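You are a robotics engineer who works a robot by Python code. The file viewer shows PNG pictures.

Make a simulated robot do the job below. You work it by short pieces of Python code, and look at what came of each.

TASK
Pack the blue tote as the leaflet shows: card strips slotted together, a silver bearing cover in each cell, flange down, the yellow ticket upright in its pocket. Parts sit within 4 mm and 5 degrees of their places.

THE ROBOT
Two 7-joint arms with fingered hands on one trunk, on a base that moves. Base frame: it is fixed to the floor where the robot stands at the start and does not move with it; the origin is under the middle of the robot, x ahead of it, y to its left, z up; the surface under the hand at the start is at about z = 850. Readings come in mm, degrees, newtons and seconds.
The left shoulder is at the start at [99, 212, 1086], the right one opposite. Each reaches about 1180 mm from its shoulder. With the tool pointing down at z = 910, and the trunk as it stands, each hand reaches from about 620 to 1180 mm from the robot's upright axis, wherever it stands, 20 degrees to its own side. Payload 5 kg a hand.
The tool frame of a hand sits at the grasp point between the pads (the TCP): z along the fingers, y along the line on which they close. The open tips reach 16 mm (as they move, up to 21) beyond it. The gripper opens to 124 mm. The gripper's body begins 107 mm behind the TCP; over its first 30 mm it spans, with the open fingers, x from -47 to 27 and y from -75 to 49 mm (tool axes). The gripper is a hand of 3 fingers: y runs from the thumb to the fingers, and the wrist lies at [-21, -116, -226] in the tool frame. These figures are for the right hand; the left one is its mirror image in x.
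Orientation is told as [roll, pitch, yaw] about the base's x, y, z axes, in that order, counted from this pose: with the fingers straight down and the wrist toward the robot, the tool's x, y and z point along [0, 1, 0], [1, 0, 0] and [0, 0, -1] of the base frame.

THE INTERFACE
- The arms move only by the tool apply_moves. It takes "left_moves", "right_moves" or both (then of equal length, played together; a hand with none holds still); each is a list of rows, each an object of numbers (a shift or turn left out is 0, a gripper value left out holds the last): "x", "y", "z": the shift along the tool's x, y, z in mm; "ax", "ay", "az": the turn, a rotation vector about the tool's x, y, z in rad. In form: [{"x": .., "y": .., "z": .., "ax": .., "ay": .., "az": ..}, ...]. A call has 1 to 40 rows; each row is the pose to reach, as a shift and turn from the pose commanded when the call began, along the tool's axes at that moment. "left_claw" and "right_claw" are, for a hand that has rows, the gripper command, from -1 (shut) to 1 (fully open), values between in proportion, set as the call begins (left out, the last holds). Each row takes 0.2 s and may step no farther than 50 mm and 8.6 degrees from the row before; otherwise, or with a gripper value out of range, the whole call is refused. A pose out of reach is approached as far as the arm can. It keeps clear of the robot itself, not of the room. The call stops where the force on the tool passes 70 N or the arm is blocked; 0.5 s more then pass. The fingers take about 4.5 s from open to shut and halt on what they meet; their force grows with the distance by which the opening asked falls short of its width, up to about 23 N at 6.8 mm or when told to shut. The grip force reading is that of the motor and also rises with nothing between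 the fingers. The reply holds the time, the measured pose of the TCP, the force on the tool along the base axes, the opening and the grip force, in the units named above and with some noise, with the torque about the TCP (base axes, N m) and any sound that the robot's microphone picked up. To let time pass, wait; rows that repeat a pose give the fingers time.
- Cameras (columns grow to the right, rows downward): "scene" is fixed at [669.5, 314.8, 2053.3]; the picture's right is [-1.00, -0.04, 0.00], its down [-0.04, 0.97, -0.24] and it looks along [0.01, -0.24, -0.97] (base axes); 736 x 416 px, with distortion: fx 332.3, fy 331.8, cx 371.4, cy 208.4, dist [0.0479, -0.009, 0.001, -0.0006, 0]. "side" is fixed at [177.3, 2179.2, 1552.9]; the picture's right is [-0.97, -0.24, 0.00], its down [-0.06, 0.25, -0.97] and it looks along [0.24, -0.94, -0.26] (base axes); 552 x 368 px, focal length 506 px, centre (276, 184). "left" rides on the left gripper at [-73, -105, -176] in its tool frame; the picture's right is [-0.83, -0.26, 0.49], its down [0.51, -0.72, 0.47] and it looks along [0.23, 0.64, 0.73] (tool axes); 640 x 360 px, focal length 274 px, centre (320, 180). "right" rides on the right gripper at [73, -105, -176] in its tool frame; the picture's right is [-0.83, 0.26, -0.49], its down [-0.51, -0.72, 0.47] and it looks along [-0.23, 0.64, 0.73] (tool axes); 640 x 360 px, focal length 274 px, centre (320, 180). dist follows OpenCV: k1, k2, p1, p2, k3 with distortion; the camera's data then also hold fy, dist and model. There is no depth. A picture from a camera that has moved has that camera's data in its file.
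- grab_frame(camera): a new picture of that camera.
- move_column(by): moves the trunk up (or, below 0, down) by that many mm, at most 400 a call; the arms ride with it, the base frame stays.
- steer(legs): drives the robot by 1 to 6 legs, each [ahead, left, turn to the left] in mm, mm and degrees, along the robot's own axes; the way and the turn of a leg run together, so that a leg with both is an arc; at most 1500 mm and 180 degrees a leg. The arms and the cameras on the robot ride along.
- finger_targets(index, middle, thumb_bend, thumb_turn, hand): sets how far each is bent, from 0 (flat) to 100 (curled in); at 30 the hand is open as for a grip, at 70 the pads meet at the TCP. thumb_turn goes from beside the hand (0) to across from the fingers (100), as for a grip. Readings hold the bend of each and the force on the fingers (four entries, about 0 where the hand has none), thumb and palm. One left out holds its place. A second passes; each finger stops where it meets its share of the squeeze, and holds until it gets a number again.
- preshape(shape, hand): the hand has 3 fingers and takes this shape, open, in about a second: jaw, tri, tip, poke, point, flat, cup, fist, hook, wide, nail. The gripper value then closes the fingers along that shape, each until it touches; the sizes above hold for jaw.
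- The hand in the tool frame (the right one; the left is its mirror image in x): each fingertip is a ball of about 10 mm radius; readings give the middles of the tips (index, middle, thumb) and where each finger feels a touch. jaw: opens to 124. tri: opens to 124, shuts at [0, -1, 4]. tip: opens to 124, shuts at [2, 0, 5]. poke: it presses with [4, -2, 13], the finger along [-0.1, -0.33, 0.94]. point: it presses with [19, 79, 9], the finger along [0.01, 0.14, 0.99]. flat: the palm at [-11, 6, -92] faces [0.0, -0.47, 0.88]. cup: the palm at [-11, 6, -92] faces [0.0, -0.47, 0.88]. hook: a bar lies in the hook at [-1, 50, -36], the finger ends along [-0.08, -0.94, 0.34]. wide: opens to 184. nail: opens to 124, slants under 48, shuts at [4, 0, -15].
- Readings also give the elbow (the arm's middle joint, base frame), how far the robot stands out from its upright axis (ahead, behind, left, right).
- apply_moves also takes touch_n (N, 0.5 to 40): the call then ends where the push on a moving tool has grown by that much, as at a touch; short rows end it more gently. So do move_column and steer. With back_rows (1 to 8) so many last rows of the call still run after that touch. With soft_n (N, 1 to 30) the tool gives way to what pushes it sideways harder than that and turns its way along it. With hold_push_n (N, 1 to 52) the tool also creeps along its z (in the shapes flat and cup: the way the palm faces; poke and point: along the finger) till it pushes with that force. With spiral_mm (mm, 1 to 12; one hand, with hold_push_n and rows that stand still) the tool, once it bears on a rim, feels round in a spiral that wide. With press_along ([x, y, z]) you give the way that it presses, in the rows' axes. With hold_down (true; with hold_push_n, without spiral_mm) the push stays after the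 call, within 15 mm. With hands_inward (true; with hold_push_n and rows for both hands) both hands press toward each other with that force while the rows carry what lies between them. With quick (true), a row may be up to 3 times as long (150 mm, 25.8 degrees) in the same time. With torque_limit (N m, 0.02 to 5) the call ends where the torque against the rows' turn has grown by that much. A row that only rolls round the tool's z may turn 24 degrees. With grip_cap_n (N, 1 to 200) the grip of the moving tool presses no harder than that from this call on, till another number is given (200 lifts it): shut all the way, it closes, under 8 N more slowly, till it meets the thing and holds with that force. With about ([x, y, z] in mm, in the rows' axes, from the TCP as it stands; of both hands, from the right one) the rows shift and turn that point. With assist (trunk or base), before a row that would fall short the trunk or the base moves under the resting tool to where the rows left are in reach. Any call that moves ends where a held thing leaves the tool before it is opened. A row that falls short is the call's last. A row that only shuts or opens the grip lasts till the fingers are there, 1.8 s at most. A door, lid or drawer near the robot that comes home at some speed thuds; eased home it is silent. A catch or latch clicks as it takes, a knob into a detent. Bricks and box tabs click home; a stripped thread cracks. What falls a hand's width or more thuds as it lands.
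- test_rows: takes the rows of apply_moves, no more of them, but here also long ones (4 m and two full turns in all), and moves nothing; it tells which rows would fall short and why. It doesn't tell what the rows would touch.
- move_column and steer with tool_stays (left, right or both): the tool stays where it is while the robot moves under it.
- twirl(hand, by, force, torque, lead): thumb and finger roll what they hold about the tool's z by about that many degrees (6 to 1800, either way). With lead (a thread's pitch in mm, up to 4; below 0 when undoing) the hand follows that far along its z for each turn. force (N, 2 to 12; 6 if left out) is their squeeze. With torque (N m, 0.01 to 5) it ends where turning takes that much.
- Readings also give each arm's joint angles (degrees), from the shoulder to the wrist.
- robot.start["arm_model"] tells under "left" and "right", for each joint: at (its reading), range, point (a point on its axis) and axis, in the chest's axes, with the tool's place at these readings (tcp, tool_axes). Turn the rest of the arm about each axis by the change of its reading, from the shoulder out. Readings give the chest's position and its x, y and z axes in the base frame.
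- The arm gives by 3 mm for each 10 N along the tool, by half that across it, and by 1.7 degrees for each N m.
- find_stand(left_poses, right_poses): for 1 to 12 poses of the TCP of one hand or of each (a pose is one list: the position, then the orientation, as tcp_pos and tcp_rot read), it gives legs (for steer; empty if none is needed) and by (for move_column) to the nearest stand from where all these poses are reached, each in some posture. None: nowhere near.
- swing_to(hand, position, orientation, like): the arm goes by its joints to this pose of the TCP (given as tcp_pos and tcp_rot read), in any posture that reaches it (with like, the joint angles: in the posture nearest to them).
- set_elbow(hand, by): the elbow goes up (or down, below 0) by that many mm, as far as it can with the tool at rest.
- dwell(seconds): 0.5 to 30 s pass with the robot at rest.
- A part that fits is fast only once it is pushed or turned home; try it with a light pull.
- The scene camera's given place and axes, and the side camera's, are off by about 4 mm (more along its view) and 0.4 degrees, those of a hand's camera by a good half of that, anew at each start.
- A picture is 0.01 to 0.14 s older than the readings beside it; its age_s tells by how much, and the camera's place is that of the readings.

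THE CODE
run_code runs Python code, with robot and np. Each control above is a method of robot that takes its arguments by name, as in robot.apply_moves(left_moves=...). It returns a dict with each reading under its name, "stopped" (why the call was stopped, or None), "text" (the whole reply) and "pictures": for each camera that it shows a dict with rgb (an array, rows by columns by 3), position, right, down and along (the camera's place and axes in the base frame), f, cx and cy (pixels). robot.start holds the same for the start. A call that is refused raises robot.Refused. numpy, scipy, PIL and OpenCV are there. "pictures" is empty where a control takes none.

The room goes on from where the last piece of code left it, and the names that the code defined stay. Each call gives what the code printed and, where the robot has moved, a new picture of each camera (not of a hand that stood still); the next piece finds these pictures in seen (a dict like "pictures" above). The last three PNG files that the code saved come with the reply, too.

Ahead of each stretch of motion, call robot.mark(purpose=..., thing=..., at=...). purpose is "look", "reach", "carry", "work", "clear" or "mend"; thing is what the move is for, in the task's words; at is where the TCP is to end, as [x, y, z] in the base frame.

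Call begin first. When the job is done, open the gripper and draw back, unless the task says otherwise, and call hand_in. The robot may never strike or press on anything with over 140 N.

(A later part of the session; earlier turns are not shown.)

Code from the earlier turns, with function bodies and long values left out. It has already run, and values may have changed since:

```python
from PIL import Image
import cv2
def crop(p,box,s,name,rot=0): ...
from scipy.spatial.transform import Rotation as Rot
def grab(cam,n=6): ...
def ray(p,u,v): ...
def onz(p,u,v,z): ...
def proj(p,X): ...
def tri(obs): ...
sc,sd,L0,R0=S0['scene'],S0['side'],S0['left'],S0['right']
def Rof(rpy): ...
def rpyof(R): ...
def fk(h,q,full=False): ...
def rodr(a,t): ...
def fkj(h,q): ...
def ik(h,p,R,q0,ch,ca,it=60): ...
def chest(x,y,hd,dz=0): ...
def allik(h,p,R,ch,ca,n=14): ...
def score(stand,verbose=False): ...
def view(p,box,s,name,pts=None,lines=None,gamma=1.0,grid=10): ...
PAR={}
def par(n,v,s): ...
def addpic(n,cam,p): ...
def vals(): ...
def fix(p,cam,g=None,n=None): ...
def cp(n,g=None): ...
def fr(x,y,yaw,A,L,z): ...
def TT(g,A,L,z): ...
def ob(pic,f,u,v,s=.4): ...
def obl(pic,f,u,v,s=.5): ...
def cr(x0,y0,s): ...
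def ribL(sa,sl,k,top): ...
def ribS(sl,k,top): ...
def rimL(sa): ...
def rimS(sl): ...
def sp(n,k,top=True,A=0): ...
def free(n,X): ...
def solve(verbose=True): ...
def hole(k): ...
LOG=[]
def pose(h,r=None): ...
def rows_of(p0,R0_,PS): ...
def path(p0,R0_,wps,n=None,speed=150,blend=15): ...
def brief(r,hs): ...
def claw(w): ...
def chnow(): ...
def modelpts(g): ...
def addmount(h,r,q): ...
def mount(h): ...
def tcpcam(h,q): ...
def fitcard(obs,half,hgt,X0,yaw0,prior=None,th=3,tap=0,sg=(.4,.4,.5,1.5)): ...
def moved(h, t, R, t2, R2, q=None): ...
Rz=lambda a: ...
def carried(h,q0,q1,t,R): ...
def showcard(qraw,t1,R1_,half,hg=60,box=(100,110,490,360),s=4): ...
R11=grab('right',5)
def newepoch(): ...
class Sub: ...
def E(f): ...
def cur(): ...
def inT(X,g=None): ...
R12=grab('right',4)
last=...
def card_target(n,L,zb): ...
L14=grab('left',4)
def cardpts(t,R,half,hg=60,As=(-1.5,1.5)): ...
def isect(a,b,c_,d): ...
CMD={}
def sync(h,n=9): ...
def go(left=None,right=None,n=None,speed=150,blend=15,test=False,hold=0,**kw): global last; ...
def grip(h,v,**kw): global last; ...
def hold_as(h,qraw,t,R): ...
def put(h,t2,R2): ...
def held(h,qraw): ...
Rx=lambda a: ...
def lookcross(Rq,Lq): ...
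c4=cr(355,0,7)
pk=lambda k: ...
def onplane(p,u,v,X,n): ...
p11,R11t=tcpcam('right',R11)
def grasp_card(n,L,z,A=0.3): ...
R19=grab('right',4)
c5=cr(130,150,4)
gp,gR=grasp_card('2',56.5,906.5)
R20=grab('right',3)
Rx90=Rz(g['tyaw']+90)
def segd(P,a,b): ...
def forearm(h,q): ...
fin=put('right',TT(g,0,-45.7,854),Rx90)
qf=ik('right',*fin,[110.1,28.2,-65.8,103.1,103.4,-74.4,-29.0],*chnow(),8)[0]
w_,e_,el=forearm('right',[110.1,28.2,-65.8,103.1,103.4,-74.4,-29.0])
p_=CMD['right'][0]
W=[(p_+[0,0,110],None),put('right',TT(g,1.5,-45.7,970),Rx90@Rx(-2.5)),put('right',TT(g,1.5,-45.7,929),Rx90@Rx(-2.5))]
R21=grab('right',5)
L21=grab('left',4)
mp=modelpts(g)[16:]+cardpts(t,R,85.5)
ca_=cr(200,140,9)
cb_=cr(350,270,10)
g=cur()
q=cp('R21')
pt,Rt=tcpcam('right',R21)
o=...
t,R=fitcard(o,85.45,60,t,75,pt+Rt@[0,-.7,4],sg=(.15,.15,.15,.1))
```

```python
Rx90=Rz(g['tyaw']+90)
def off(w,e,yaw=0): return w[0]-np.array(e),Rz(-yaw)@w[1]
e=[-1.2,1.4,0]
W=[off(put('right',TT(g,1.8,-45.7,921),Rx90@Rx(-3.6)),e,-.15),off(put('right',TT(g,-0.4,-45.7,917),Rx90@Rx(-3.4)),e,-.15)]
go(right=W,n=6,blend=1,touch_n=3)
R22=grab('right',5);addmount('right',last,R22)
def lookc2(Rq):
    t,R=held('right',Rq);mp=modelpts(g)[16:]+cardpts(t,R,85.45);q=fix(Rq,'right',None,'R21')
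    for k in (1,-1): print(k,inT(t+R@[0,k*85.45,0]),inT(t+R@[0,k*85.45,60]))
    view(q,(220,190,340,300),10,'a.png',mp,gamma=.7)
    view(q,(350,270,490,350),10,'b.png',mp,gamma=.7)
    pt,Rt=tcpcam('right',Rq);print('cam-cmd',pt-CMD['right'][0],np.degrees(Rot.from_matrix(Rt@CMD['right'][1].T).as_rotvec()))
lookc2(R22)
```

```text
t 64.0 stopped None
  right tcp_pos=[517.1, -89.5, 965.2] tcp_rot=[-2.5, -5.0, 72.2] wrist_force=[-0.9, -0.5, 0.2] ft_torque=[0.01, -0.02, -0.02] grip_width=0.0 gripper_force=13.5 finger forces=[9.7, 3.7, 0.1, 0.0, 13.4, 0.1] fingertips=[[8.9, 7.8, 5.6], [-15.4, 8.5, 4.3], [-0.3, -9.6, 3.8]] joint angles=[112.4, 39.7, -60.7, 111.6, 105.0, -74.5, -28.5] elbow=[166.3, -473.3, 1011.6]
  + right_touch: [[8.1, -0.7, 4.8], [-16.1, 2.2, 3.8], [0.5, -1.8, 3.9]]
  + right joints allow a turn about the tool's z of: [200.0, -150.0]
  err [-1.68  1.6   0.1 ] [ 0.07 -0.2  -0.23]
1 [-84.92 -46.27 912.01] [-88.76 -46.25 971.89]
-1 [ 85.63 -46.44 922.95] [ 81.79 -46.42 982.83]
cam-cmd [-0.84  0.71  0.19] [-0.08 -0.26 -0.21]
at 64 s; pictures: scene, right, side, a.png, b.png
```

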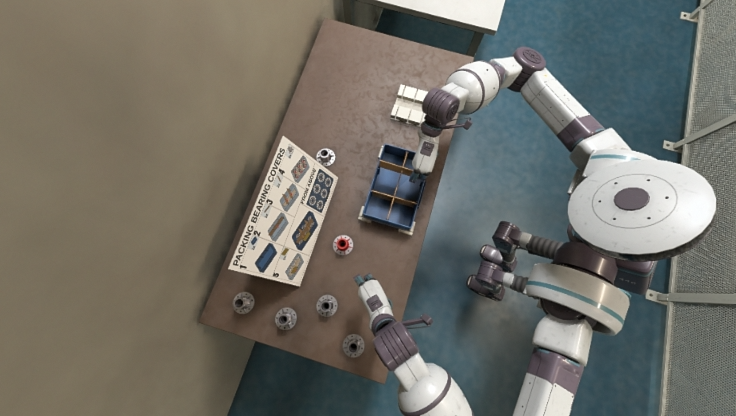

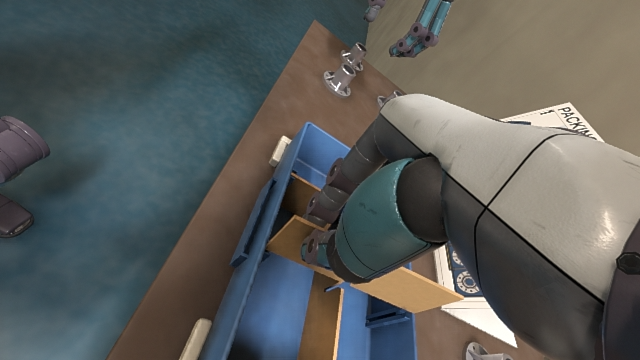

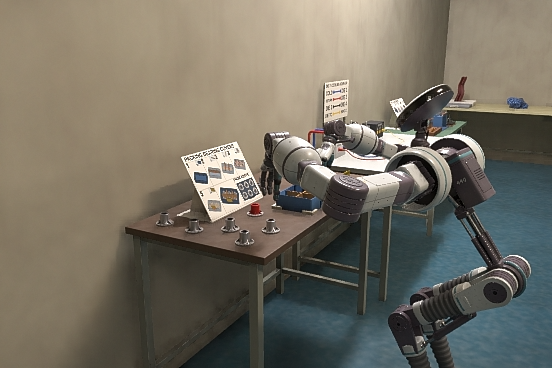

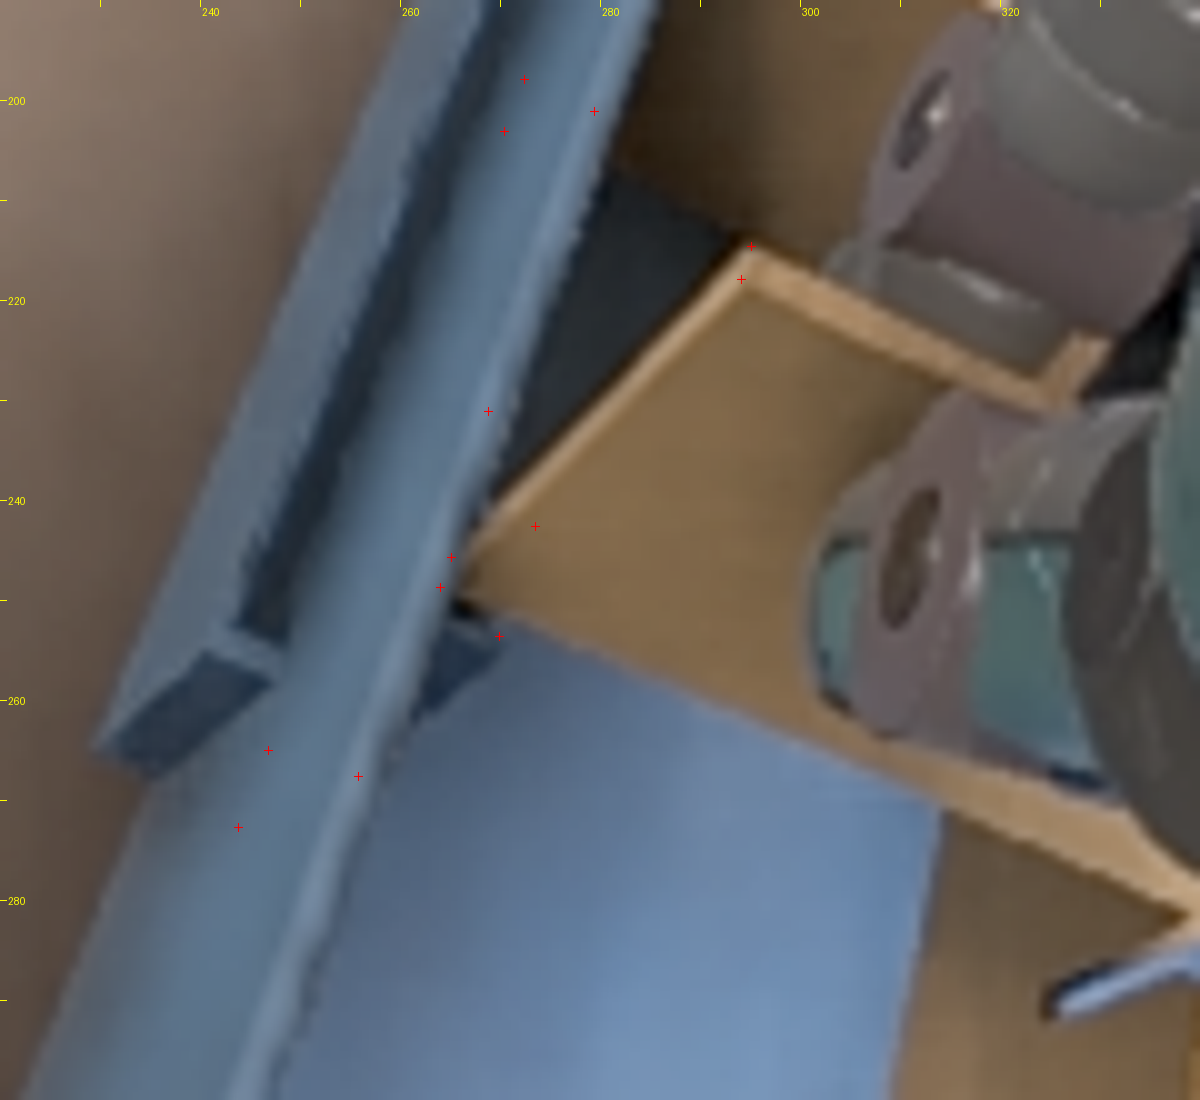

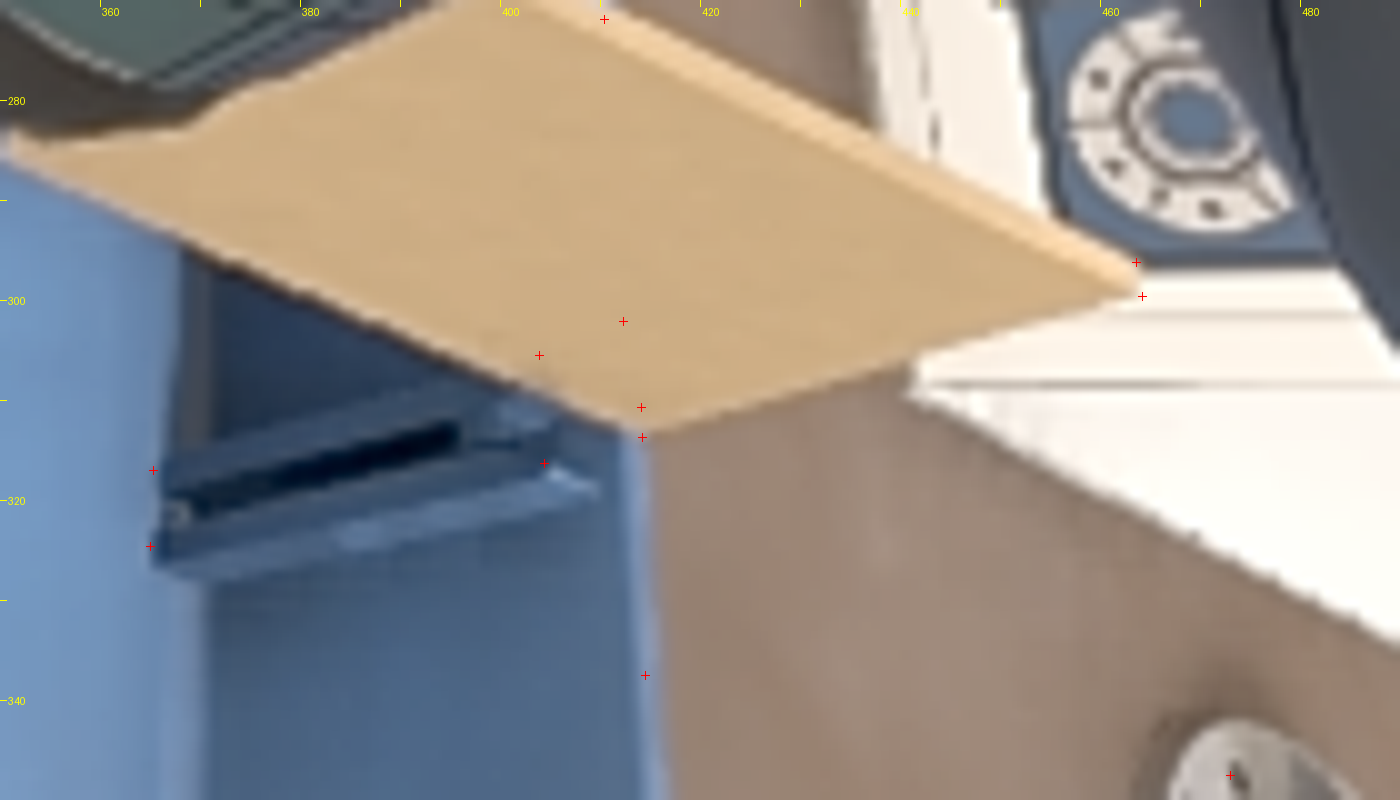

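```python
W=[off(put('right',TT(g,-1.0,-45.7,912.5),Rx90@Rx(-1.0)),e,-.2),off(put('right',TT(g,-0.6,-45.7,905),Rx90@Rx(-0.1)),e,-.2)]
go(right=W,n=5,blend=1,touch_n=3)
R23=grab('right',3)
def shift(a,b,box):
    x0,y0,x1,y1=box
    m=lambda p:((p['f32'][y0:y1,x0:x1,0]-p['f32'][y0:y1,x0:x1,2])>62)
    A,B=m(a),m(b);return (A^B).sum()/A.sum()
s_=shift(R22,R23,(380,270,480,325));print('mask change',s_)
if last['stopped'] is None and s_<.09:
    go(right=[off(put('right',TT(g,-0.2,-45.7,850),Rx90),e,-.2)],n=14,touch_n=3.5)
    R23=grab('right',4)
lookc2(R23)
```

```text
t 65.4 stopped None
  right tcp_pos=[521.0, -92.1, 957.5] tcp_rot=[0.6, -4.5, 72.0] wrist_force=[1.0, 0.7, 0.2] ft_torque=[0.02, 0.01, 0.01] grip_width=0.0 gripper_force=14.1 finger forces=[10.2, 2.9, 0.1, 0.0, 12.8, 0.0] fingertips=[[8.9, 7.8, 5.6], [-14.6, 9.7, 4.7], [-0.3, -9.6, 3.8]] joint angles=[112.7, 39.0, -61.8, 109.3, 106.9, -75.6, -28.7] elbow=[174.3, -472.0, 1013.3]
  + right_touch: [[8.4, -0.1, 4.6], [-16.1, 2.1, 3.9], [0.9, -2.4, 4.1]]
  + right joints allow a turn about the tool's z of: [200.0, -150.0]
  err [-0.37 -0.32  0.95] [-0.29 -0.29 -0.22]
mask change 0.07733097657976137
t 68.8 stopped stopped in row 14 (right hand): the force on the tool changed by as much as was asked; the commanded pose now lies on the row's line, as far along as the tool got
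  right tcp_pos=[521.6, -91.3, 905.4] tcp_rot=[0.8, -4.6, 72.1] wrist_force=[0.4, 0.5, 1.1] ft_torque=[-0.05, -0.03, -0.04] grip_width=0.0 gripper_force=13.4 finger forces=[10.1, 2.9, 0.0, 0.1, 13.2, 0.1] fingertips=[[8.9, 7.8, 5.6], [-14.6, 9.7, 4.7], [-0.3, -9.6, 3.8]] joint angles=[108.9, 39.7, -63.7, 109.9, 104.1, -72.9, -31.0] elbow=[162.6, -472.3, 984.7]
  + right_touch: [[8.3, 0.6, 4.6], [-16.9, 2.6, 3.0], [0.6, -1.7, 3.5]]
  + right joints allow a turn about the tool's z of: [210.0, -150.0]
  + stopped in row 14 (right hand): the force on the tool changed by as much as was asked; the commanded pose now lies on the row's line, as far along as the tool got
right cmd-meas [-0.07 -0.59  0.63] [0.11 0.2  0.08] rms 0.4858793301665679
1 [-83.85 -46.75 854.56] [-84.12 -46.54 914.55]
-1 [ 87.05 -46.73 855.33] [ 86.77 -46.51 915.33]
cam-cmd [0.41 0.16 0.29] [-0.21 -0.17 -0.17]
at 69 s; pictures: scene, right, side, a.png, b.png
```

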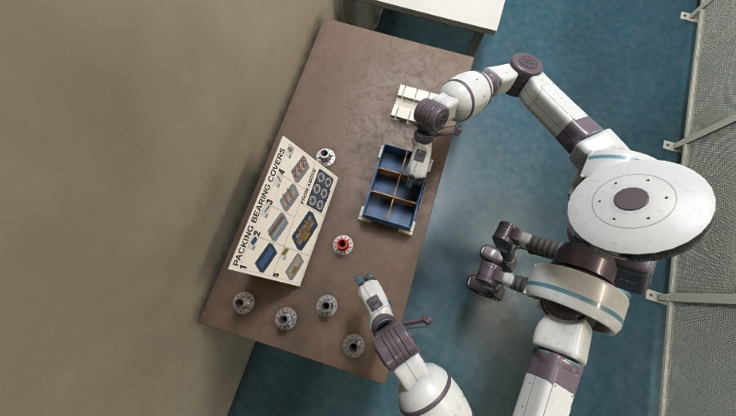

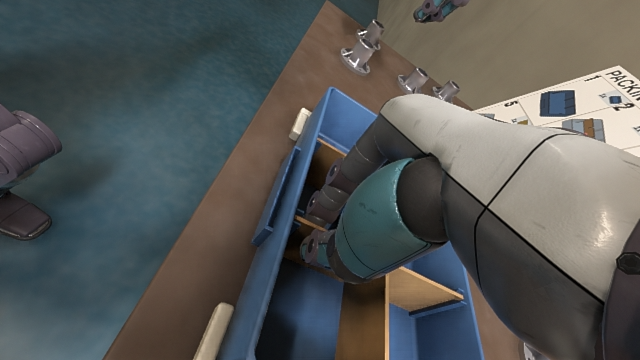

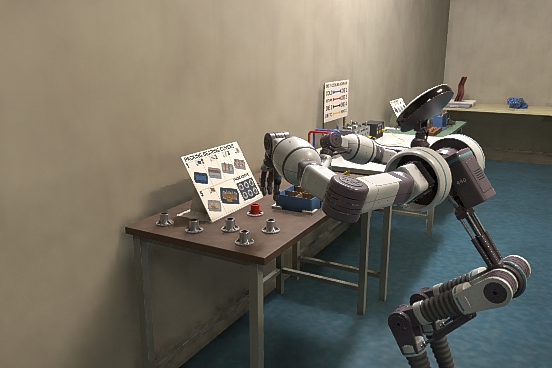

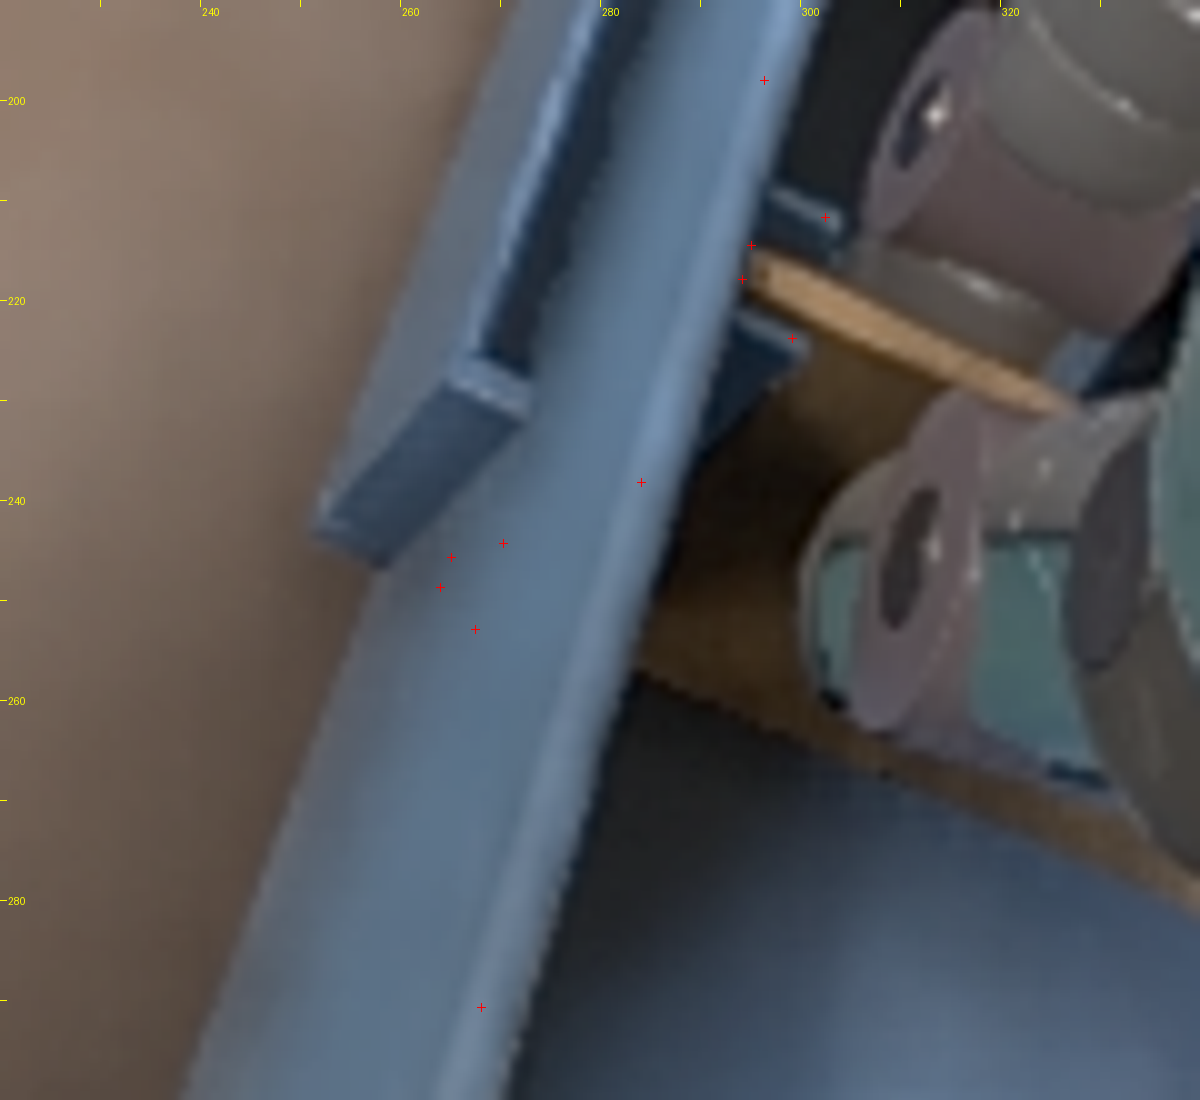

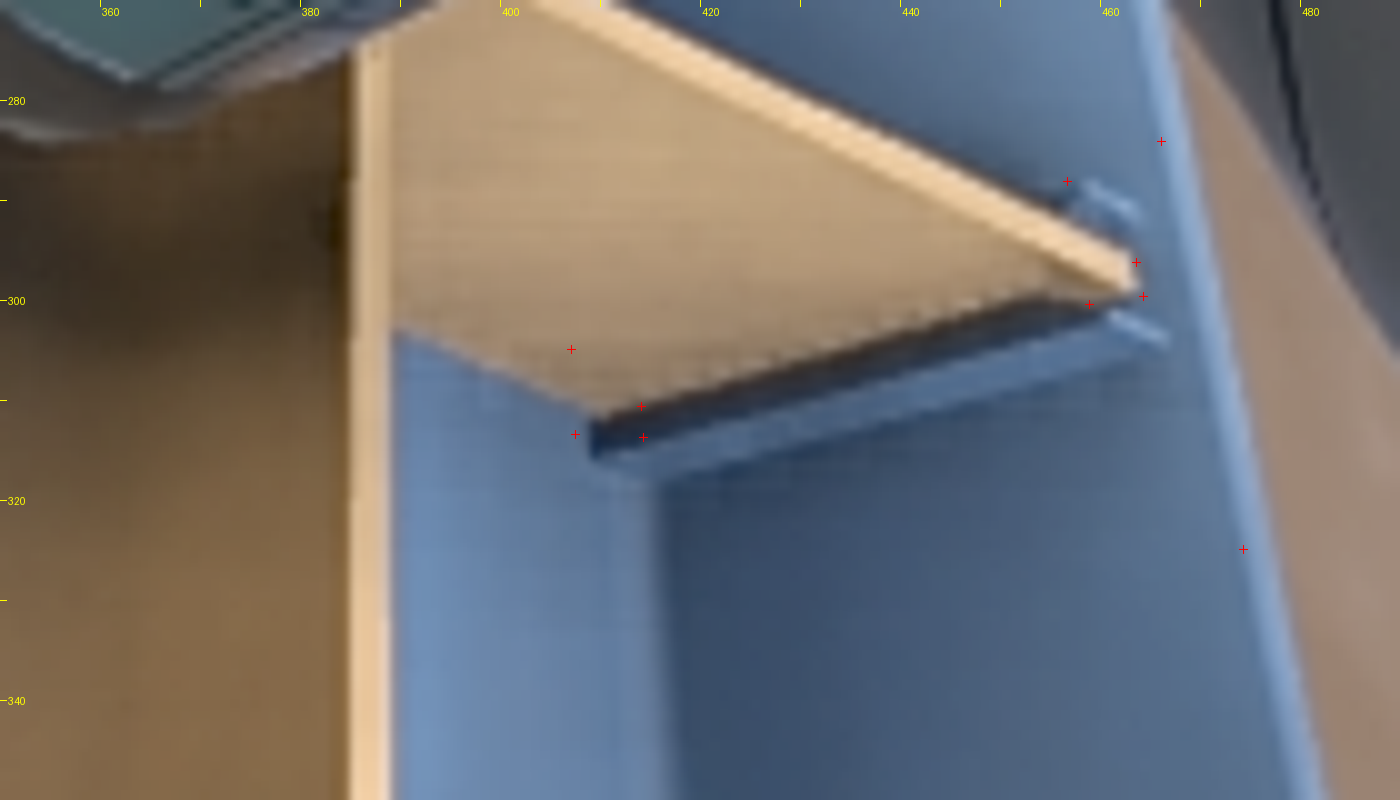

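```python
robot.mark(purpose='clear',thing='second cross strip',at=[521,-92,985])
grip('right',claw(20))
SC=grab('scene',10)
from scipy.ndimage import gaussian_filter,map_coordinates
from scipy.optimize import minimize
def holes_of(x,y,ang): return np.array([[x+g['hr']*np.cos(np.radians(ang+60*k)),y+g['hr']*np.sin(np.radians(ang+60*k)),g['hz']] for k in range(6)])
def visible(q,x,y,Hs,dz=0):
    out=[]
    for X in Hs:
        d=q['position']-X;d=d/d[2]*41.
        out.append(segd(np.array([x,y]),X[:2],X[:2]+d[:2])[0]>22)
    return np.array(out)
def findcover(q,x0,y0,R_=9,dz=0,mask=None):
    dist=np.linalg.norm(q['position']-[x0,y0,856]);px=2.0*q['f']/dist
    G=np.log(q['f32'].mean(2)+5);s=max(.5,px*.6);D=gaussian_filter(G,s*2)-gaussian_filter(G,s)
    def sc_(v):
        Hs=holes_of(*v)+[0,0,dz];uv=proj(q,Hs);m=visible(q,v[0],v[1],Hs)
        r_=map_coordinates(D,[uv[:,1]-.5,uv[:,0]-.5],order=1,mode='nearest');return -np.sum(np.tanh(r_[m]/.08))
    best=min(((sc_((x0+dx,y0+dy,a)),(x0+dx,y0+dy,a)) for dx in np.arange(-R_,R_+.1,1.5) for dy in np.arange(-R_,R_+.1,1.5) for a in range(0,60,4)))
    s=minimize(sc_,best[1],method='Nelder-Mead',options=dict(initial_simplex=np.array(best[1])+np.r_[np.zeros((1,3)),np.eye(3)]));return s.x,s.fun
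def rect(q,x,y,z,half=50,s=4):
    xs=np.arange(-half,half,1/s)+.5/s;Yg,Xg=np.meshgrid(-xs,-xs)
    uv=proj(q,np.c_[x+Xg.ravel(),y+Yg.ravel(),np.full(Xg.size,z)]).reshape(len(xs),len(xs),2).astype(np.float32)-.5
    return (255*(cv2.remap(q['f32'].astype(np.float32),uv[...,0],uv[...,1],cv2.INTER_CUBIC).clip(0,255)/255)**.7).astype(np.uint8)
def tile(q,v,dz=0,rad=37,z=None):
    im=rect(q,v[0],v[1],(g['hz']+dz) if z is None else z).copy()
    for X in holes_of(*v): cv2.circle(im,(int(200-(X[1]-v[1])*4),int(200-(X[0]-v[0])*4)),12,(255,0,0),1)
    cv2.circle(im,(200,200),int(rad*4),(0,255,0),1);return im
COV0=dict(a=(1107,362),b=(955,410),c=(822,364),d=(661,342),e=(723,491),f=(862,-181),r=(779,153))
scm=dict(sc);scm['f32']=(sc['f32']+SC['f32'])/2;qs=fix(scm,'scene');FS={};tl=[]
for n,xy in COV0.items():
    FS[n],s_=findcover(qs,*xy,R_=6);print(n,FS[n],s_);tl.append(tile(qs,FS[n]))
vd,s_=findcover(cp('L3'),*FS['d'][:2]);print('d L3',vd,s_);tl.append(tile(cp('L3'),vd))
Image.fromarray(np.vstack([np.hstack(tl[:4]),np.hstack(tl[4:])])).save('a.png')
tl=[]
for n,pn in [('c','L3'),('r','R6'),('r','L0'),('d','L1'),('c','L1'),('f','R2'),('d','R14'),('e','R14')]:
    v,s_=findcover(cp(pn),*FS[n][:2],R_=6);print(n,pn,v,s_);tl.append(tile(cp(pn),v))
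Image.fromarray(np.vstack([np.hstack(tl[:4]),np.hstack(tl[4:])])).save('b.png')
```

```text
t 70.2 stopped None
  right tcp_pos=[522.8, -90.6, 903.9] tcp_rot=[0.9, -4.6, 72.1] wrist_force=[-0.4, 0.0, -0.2] ft_torque=[0.02, 0.0, 0.0] grip_width=18.1 gripper_force=0.0 finger forces=[0.0, 0.0, 0.1, 0.0, 0.0, 0.0] fingertips=[[9.6, 20.2, 5.1], [-14.9, 19.9, 5.8], [0.0, -20.8, 4.1]] joint angles=[108.9, 39.6, -63.7, 109.9, 104.1, -72.9, -30.9] elbow=[162.9, -469.0, 986.4]
  + left_mean force: [0.02, -0.2, 0.3]
  + right_mean force: [0.09, -0.26, 0.19]
  + right joints allow a turn about the tool's z of: [210.0, -150.0]
a [1104.9   363.08   19.44] -3.5782757979778617
b [955.23 409.47  27.47] -4.713813006344462
c [819.51 364.5    2.93] -5.046962329637279
d [658.34 340.36  43.61] -2.615201018847816
e [720.99 487.02  43.54] -5.519738060186427
f [ 855.44 -172.38   42.83] -3.421867941054592
r [777.75 153.4   44.39] -3.9575894501696562
d L3 [655.9  341.99  47.74] -4.9948785877104775
c L3 [825.37 361.25  27.73] -1.9534752711087708
r R6 [775.82 153.93  15.26] -3.9949052268932412
r L0 [775.95 154.74  14.81] -3.9956984109718436
d L1 [647.22 339.58  53.39] -0.2997487618883416
c L1 [816.86 366.28   2.42] -3.9315889225507834
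f R2 [ 854.28 -176.06    0.35] -3.6585227862938625
d R14 [657.95 343.57  46.33] -3.6583994359990246
e R14 [723.31 493.05  43.68] -3.5425175228306958
at 70 s; pictures: scene, right, side, a.png, b.png
```

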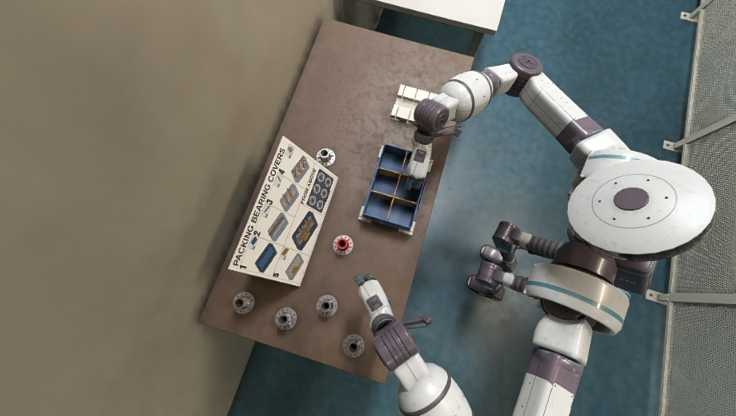

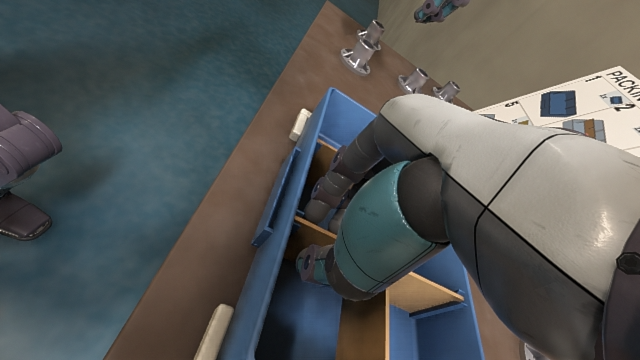

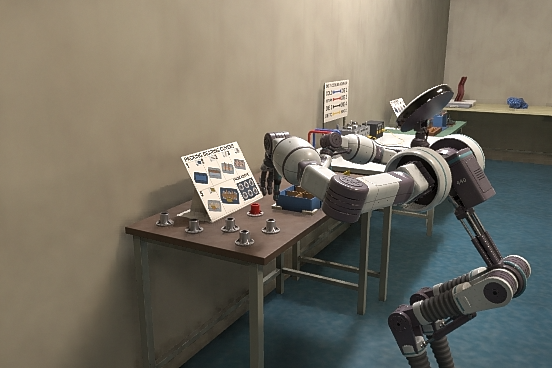

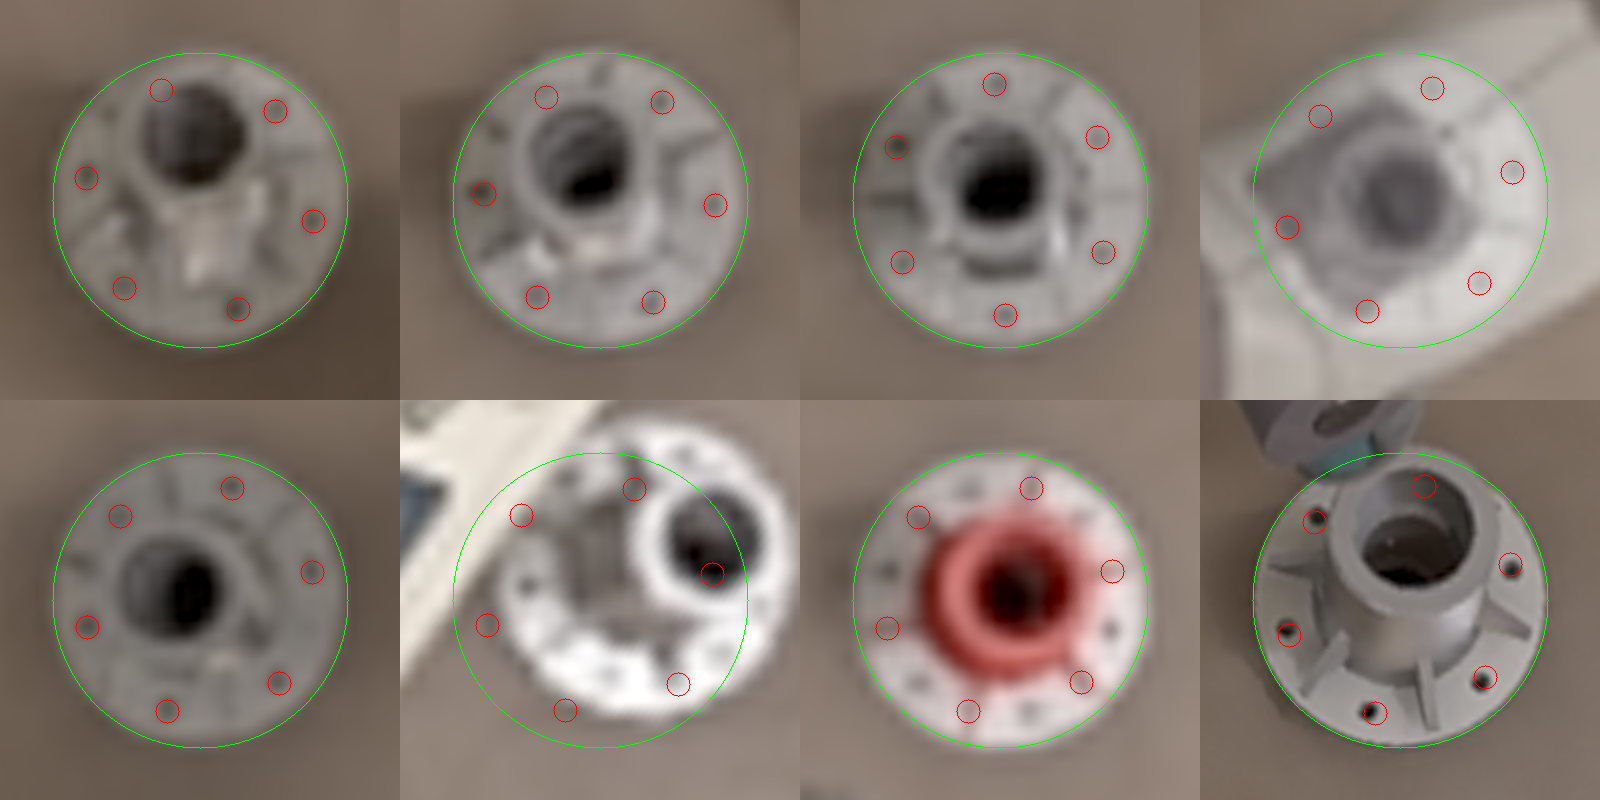

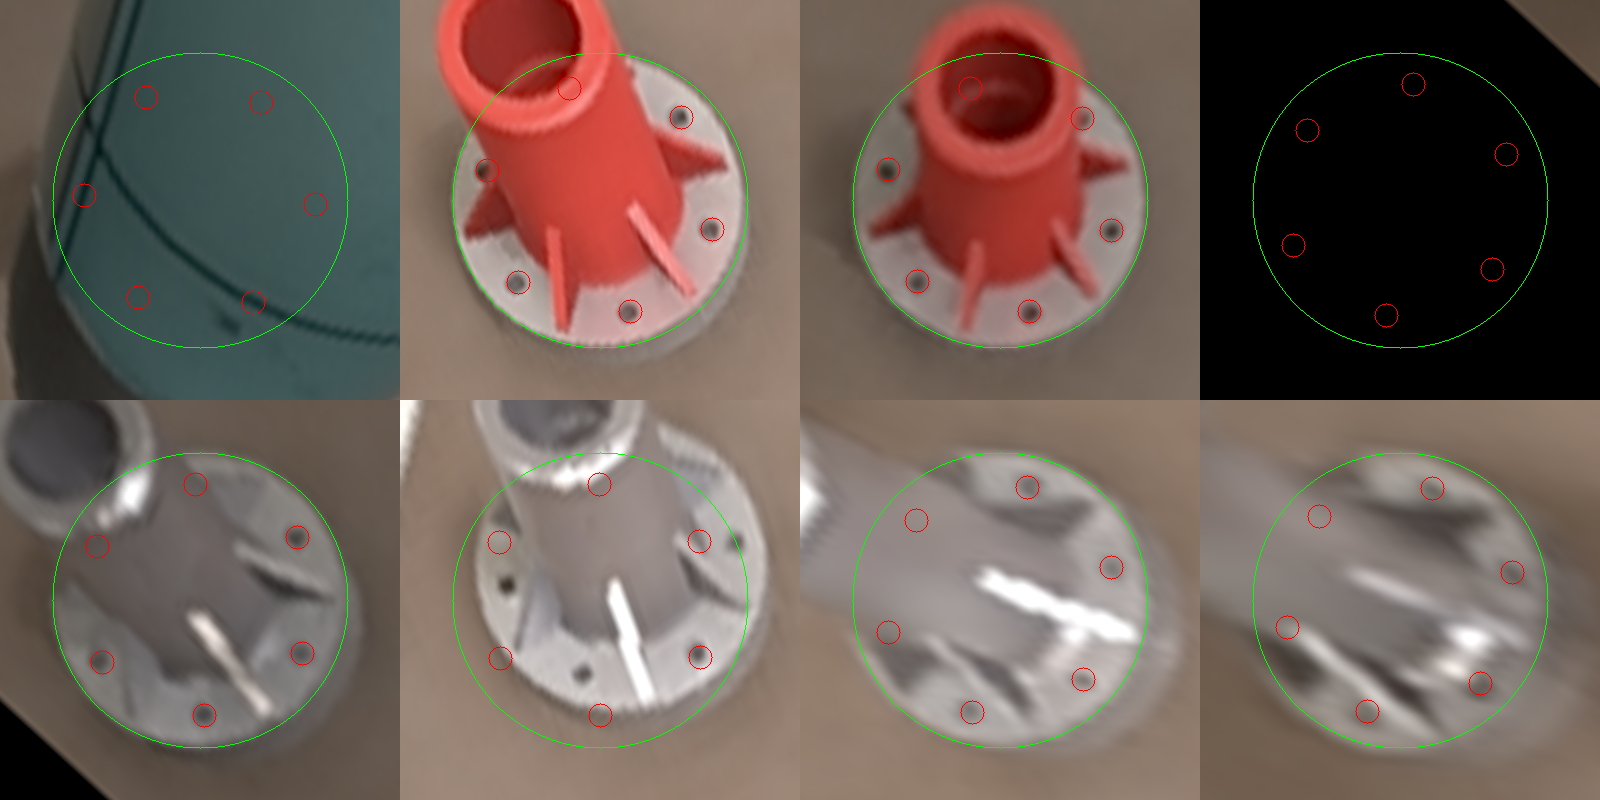

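```python
pl,Rl=tcpcam('left',L14);tipsL=[pl+Rl@np.array(x) for x in last['left_fingertips']]
view(cp('R14'),(345,0,465,90),12,'a.png',tipsL,gamma=.7)
view(fix(L14,'left'),(225,110,365,340),6,'b.png',tipsL,gamma=.5)
view(cp('L11'),(410,0,500,35),14,'c.png',[p11+R11t@np.array(x) for x in [[9.8,18.7,5.3],[-14.4,18.5,4.7],[0.2,-19.8,4.3]]],gamma=.5)
```

```text
at 70 s; pictures: a.png, b.png, c.png
```

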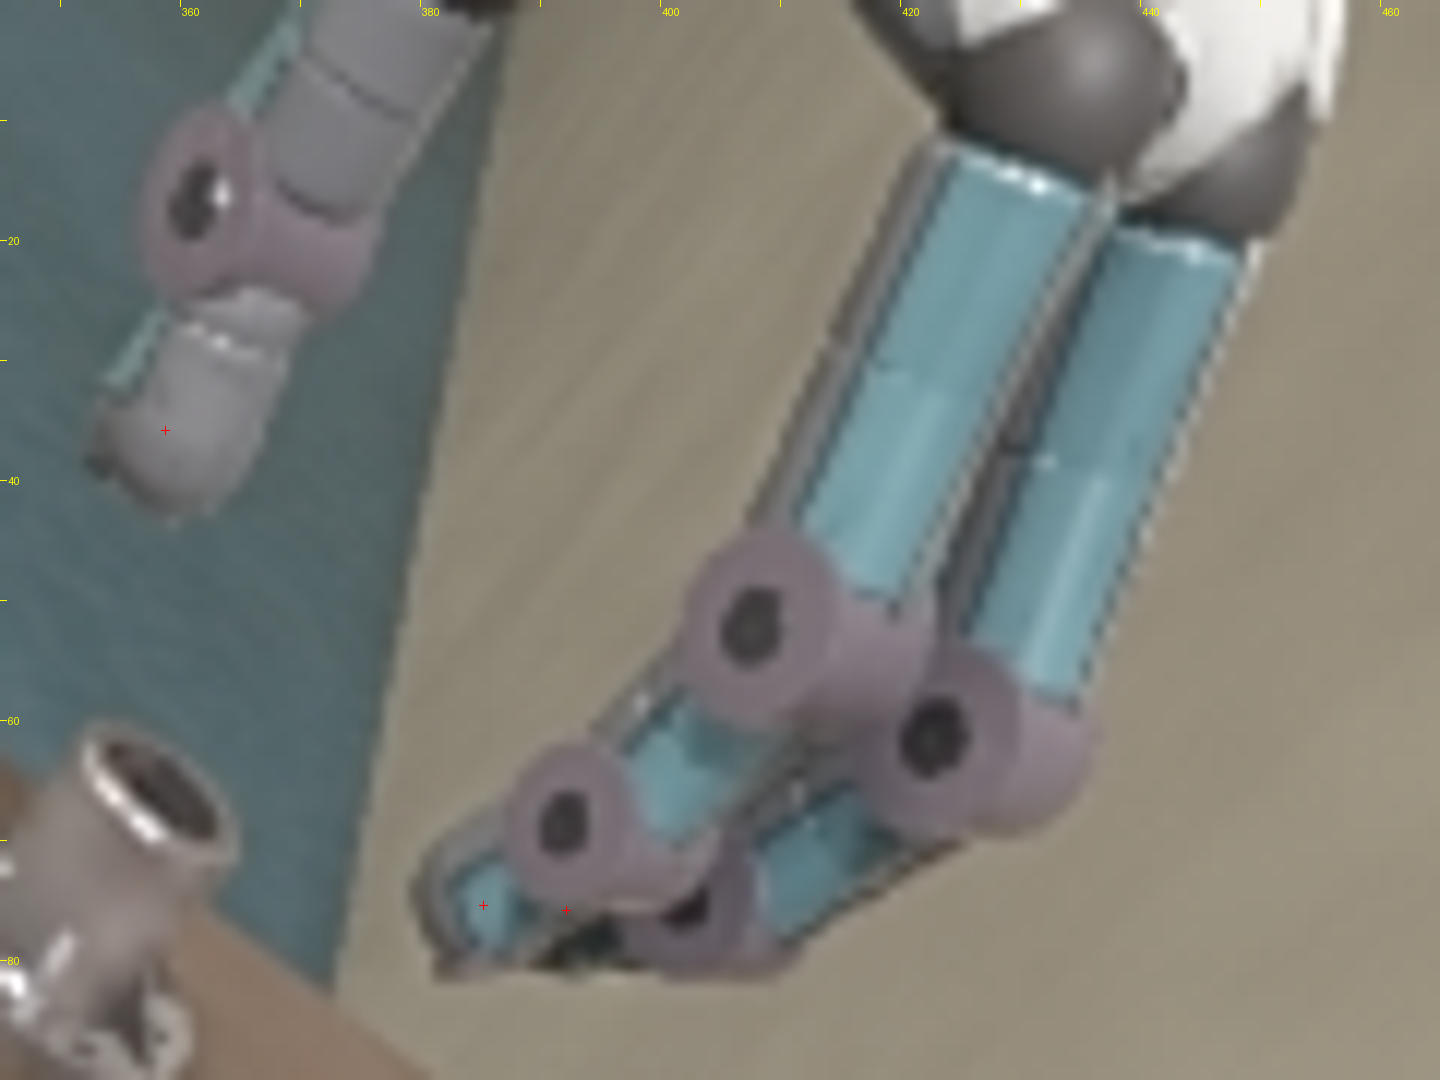

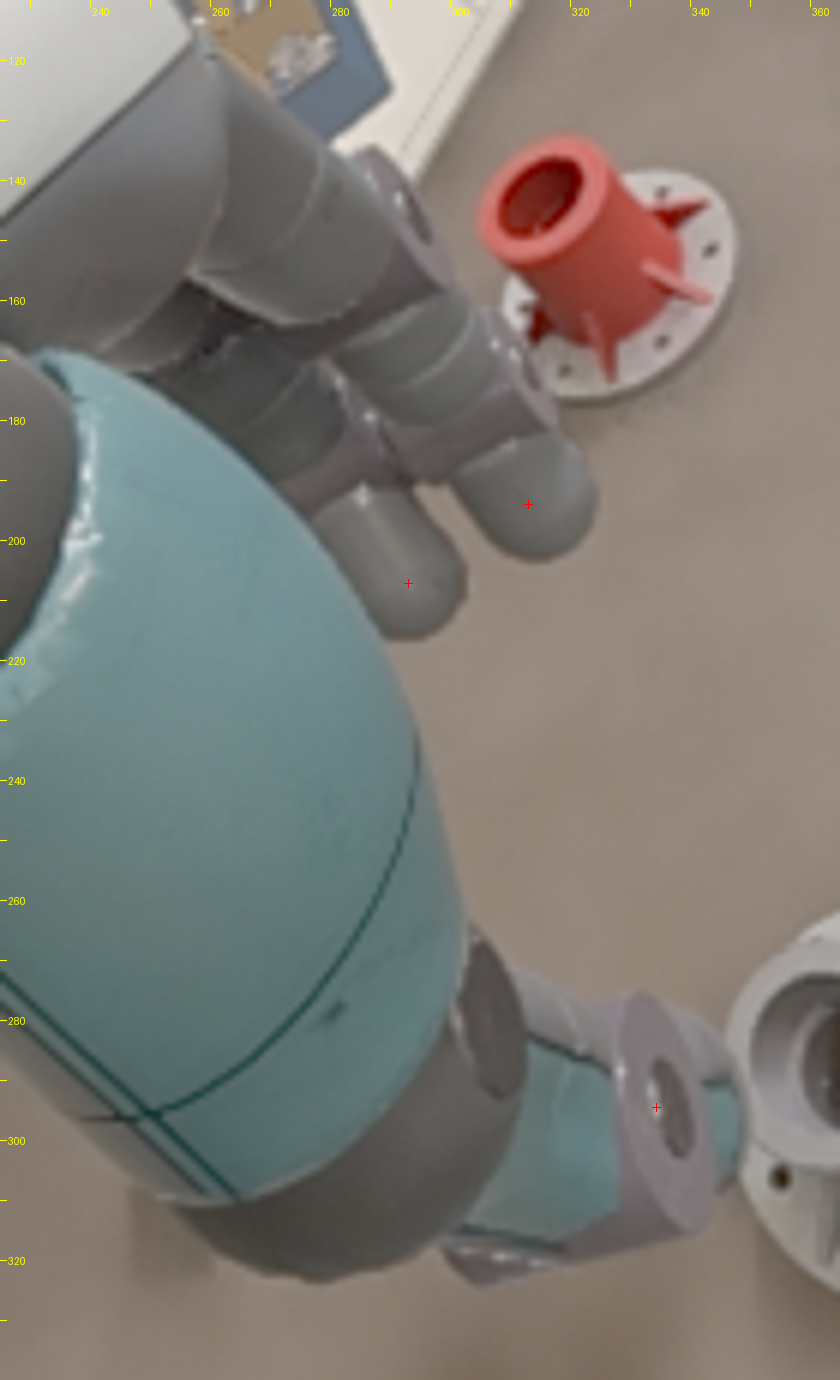

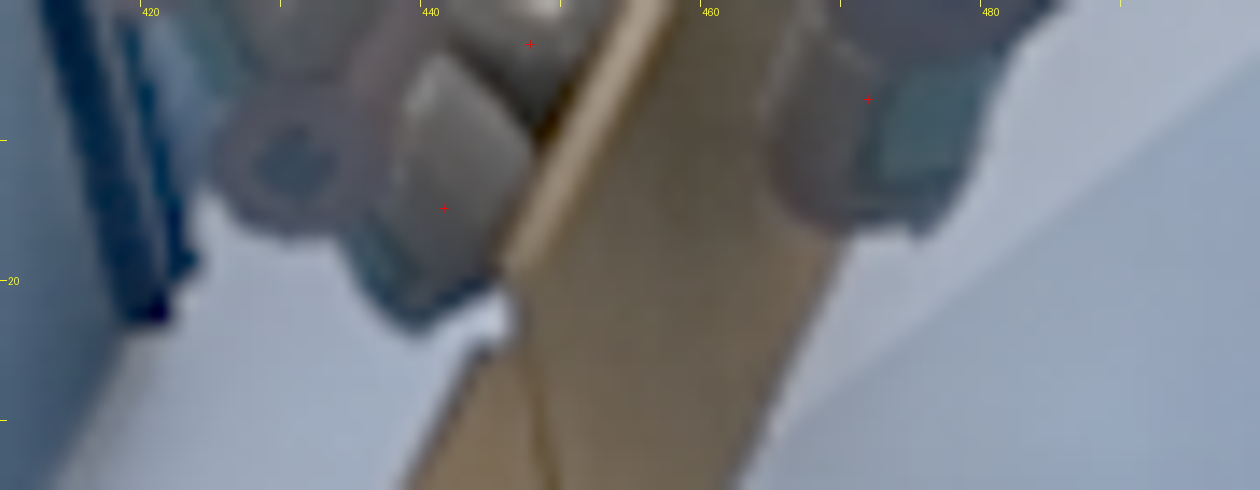

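```python
c1_=cr(345,0,12);c2_=cr(225,110,6);qL=fix(L14,'left');qR=cp('R14')
for n,a,b in [('index DIP',(563,823),(524,366)),('index PIP',(751,627),(412,212)),('thumb IP',(197,200),(670,1107)),('index tip',(483,900),(535,498))]:
    X,e_=tri([(qR,*c1_(*a)),(qL,*c2_(*b))]);print(n,Rl.T@(X-pl),np.round(e_,1))
for n,a,x in [('mid DIP',(685,903),4.5),('mid PIP',(934,738),4),('idx MCP',(1070,85),-8),('nail',(437,975),-7.3),('th nail',(88,465),0)]:
    print(n,Rl.T@(onplane(qR,*c1_(*a),pl+Rl@[x,0,0],Rl[:,0])-pl))
X=tri([(qR,*c1_(563,823)),(qL,*c2_(524,366))])[0];dep=(X-qR['position'])@qR['along'];print('mm/croppx',dep/273.6/12)
c3_=cr(410,0,14);c5=cr(130,150,4)
q11=fix(R11,'right')
X,e_=tri([(cp('L11'),*c3_(294,160)),(q11,*c5(751,155))]);print('17mm index DIP',R11t.T@(X-p11),e_)
p12,R12t=tcpcam('right',R12);q12=fix(R12,'right')
for n,uv,xs in [('DIP',(751,155),(18,19)),('PIP',(822,40),(19,20,21)),('thIP',(707,433),(11,12,13)),('thMCP',(797,433),(12,13,14))]:
    print(n,[R12t.T@(onplane(q12,*c5(*uv),p12+R12t@[x,0,0],R12t[:,0])-p12) for x in xs])
print(LOG[1]['left_bend'],LOG[1]['right_bend'],last['right_bend'],LOG[-2]['right_bend'])
```

```text
index DIP [-20.01  49.67 -13.32] [0.2 0.2]
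index PIP [-23.28  53.17 -44.61] [0.1 0.1]
thumb IP [-11.79 -53.81 -22.64] [0.4 0.4]
index tip [-8.77 42.76  4.52] [0.2 0.2]
mid DIP [  4.5   58.58 -10.54]
mid PIP [  4.    68.28 -44.89]
idx MCP [ -8.    32.16 -99.27]
nail [-7.3  44.29 15.65]
th nail [ -0.   -52.55  14.26]
mm/croppx 0.12326221836672517
17mm index DIP [18.63 29.95 -8.38] [np.float64(0.5519476246596277), np.float64(0.5519476246597297)]
DIP [array([18.  , 31.2 , -7.44]), array([ 19.  ,  28.67, -10.52])]
PIP [array([ 19.  ,  48.34, -28.55]), array([ 20.  ,  45.44, -31.28]), array([ 21.  ,  42.54, -34.02])]
thIP [array([ 11.  , -29.02, -13.41]), array([ 12.  , -30.27, -16.03]), array([ 13.  , -31.52, -18.66])]
thMCP [array([ 12.  , -39.62, -48.26]), array([ 13.  , -40.71, -50.35]), array([ 14.  , -41.8 , -52.43])]
[49.0, 49.0, 51.0, 100.0] [62.0, 62.0, 61.0, 100.0] [63.0, 63.0, 64.0, 100.0] [70.0, 70.0, 70.0, 100.0]
at 70 s; pictures: none, as the robot has not moved
```

```python
robot.mark(purpose='reach',thing='silver bearing cover',at=[656,342,896])
last=robot.preshape(shape='tip',hand='left');LOG.append(last);brief(last,['left']);print(last['left_bend'],last['left_shape'])
L24=grab('left',5);addmount('left',last,L24);SD=grab('side',5)
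view(L24,(200,80,440,360),5,'a.png',gamma=.5)
view(SD,(245,120,325,210),10,'b.png',gamma=.6)
```

```text
t 71.1 stopped None
  left tcp_pos=[655.6, 324.3, 998.3] tcp_rot=[0.3, 0.0, -54.8] wrist_force=[-0.4, 0.0, -0.5] ft_torque=[0.0, 0.0, 0.02] grip_width=111.6 gripper_force=0.0 finger forces=[0.0, 0.0, 0.0, 0.0, 0.0, 0.0] fingertips=[[-1.2, 70.2, 3.5], [13.6, -3.6, -50.6], [-0.8, -72.4, 2.1]] joint angles=[83.2, 96.3, -31.4, 121.4, 102.5, -64.2, -1.1] elbow=[325.2, 760.3, 1129.6]
[31.0, 90.0, 33.0, 97.0] tip
at 72 s; pictures: scene, left, side, a.png, b.png
```

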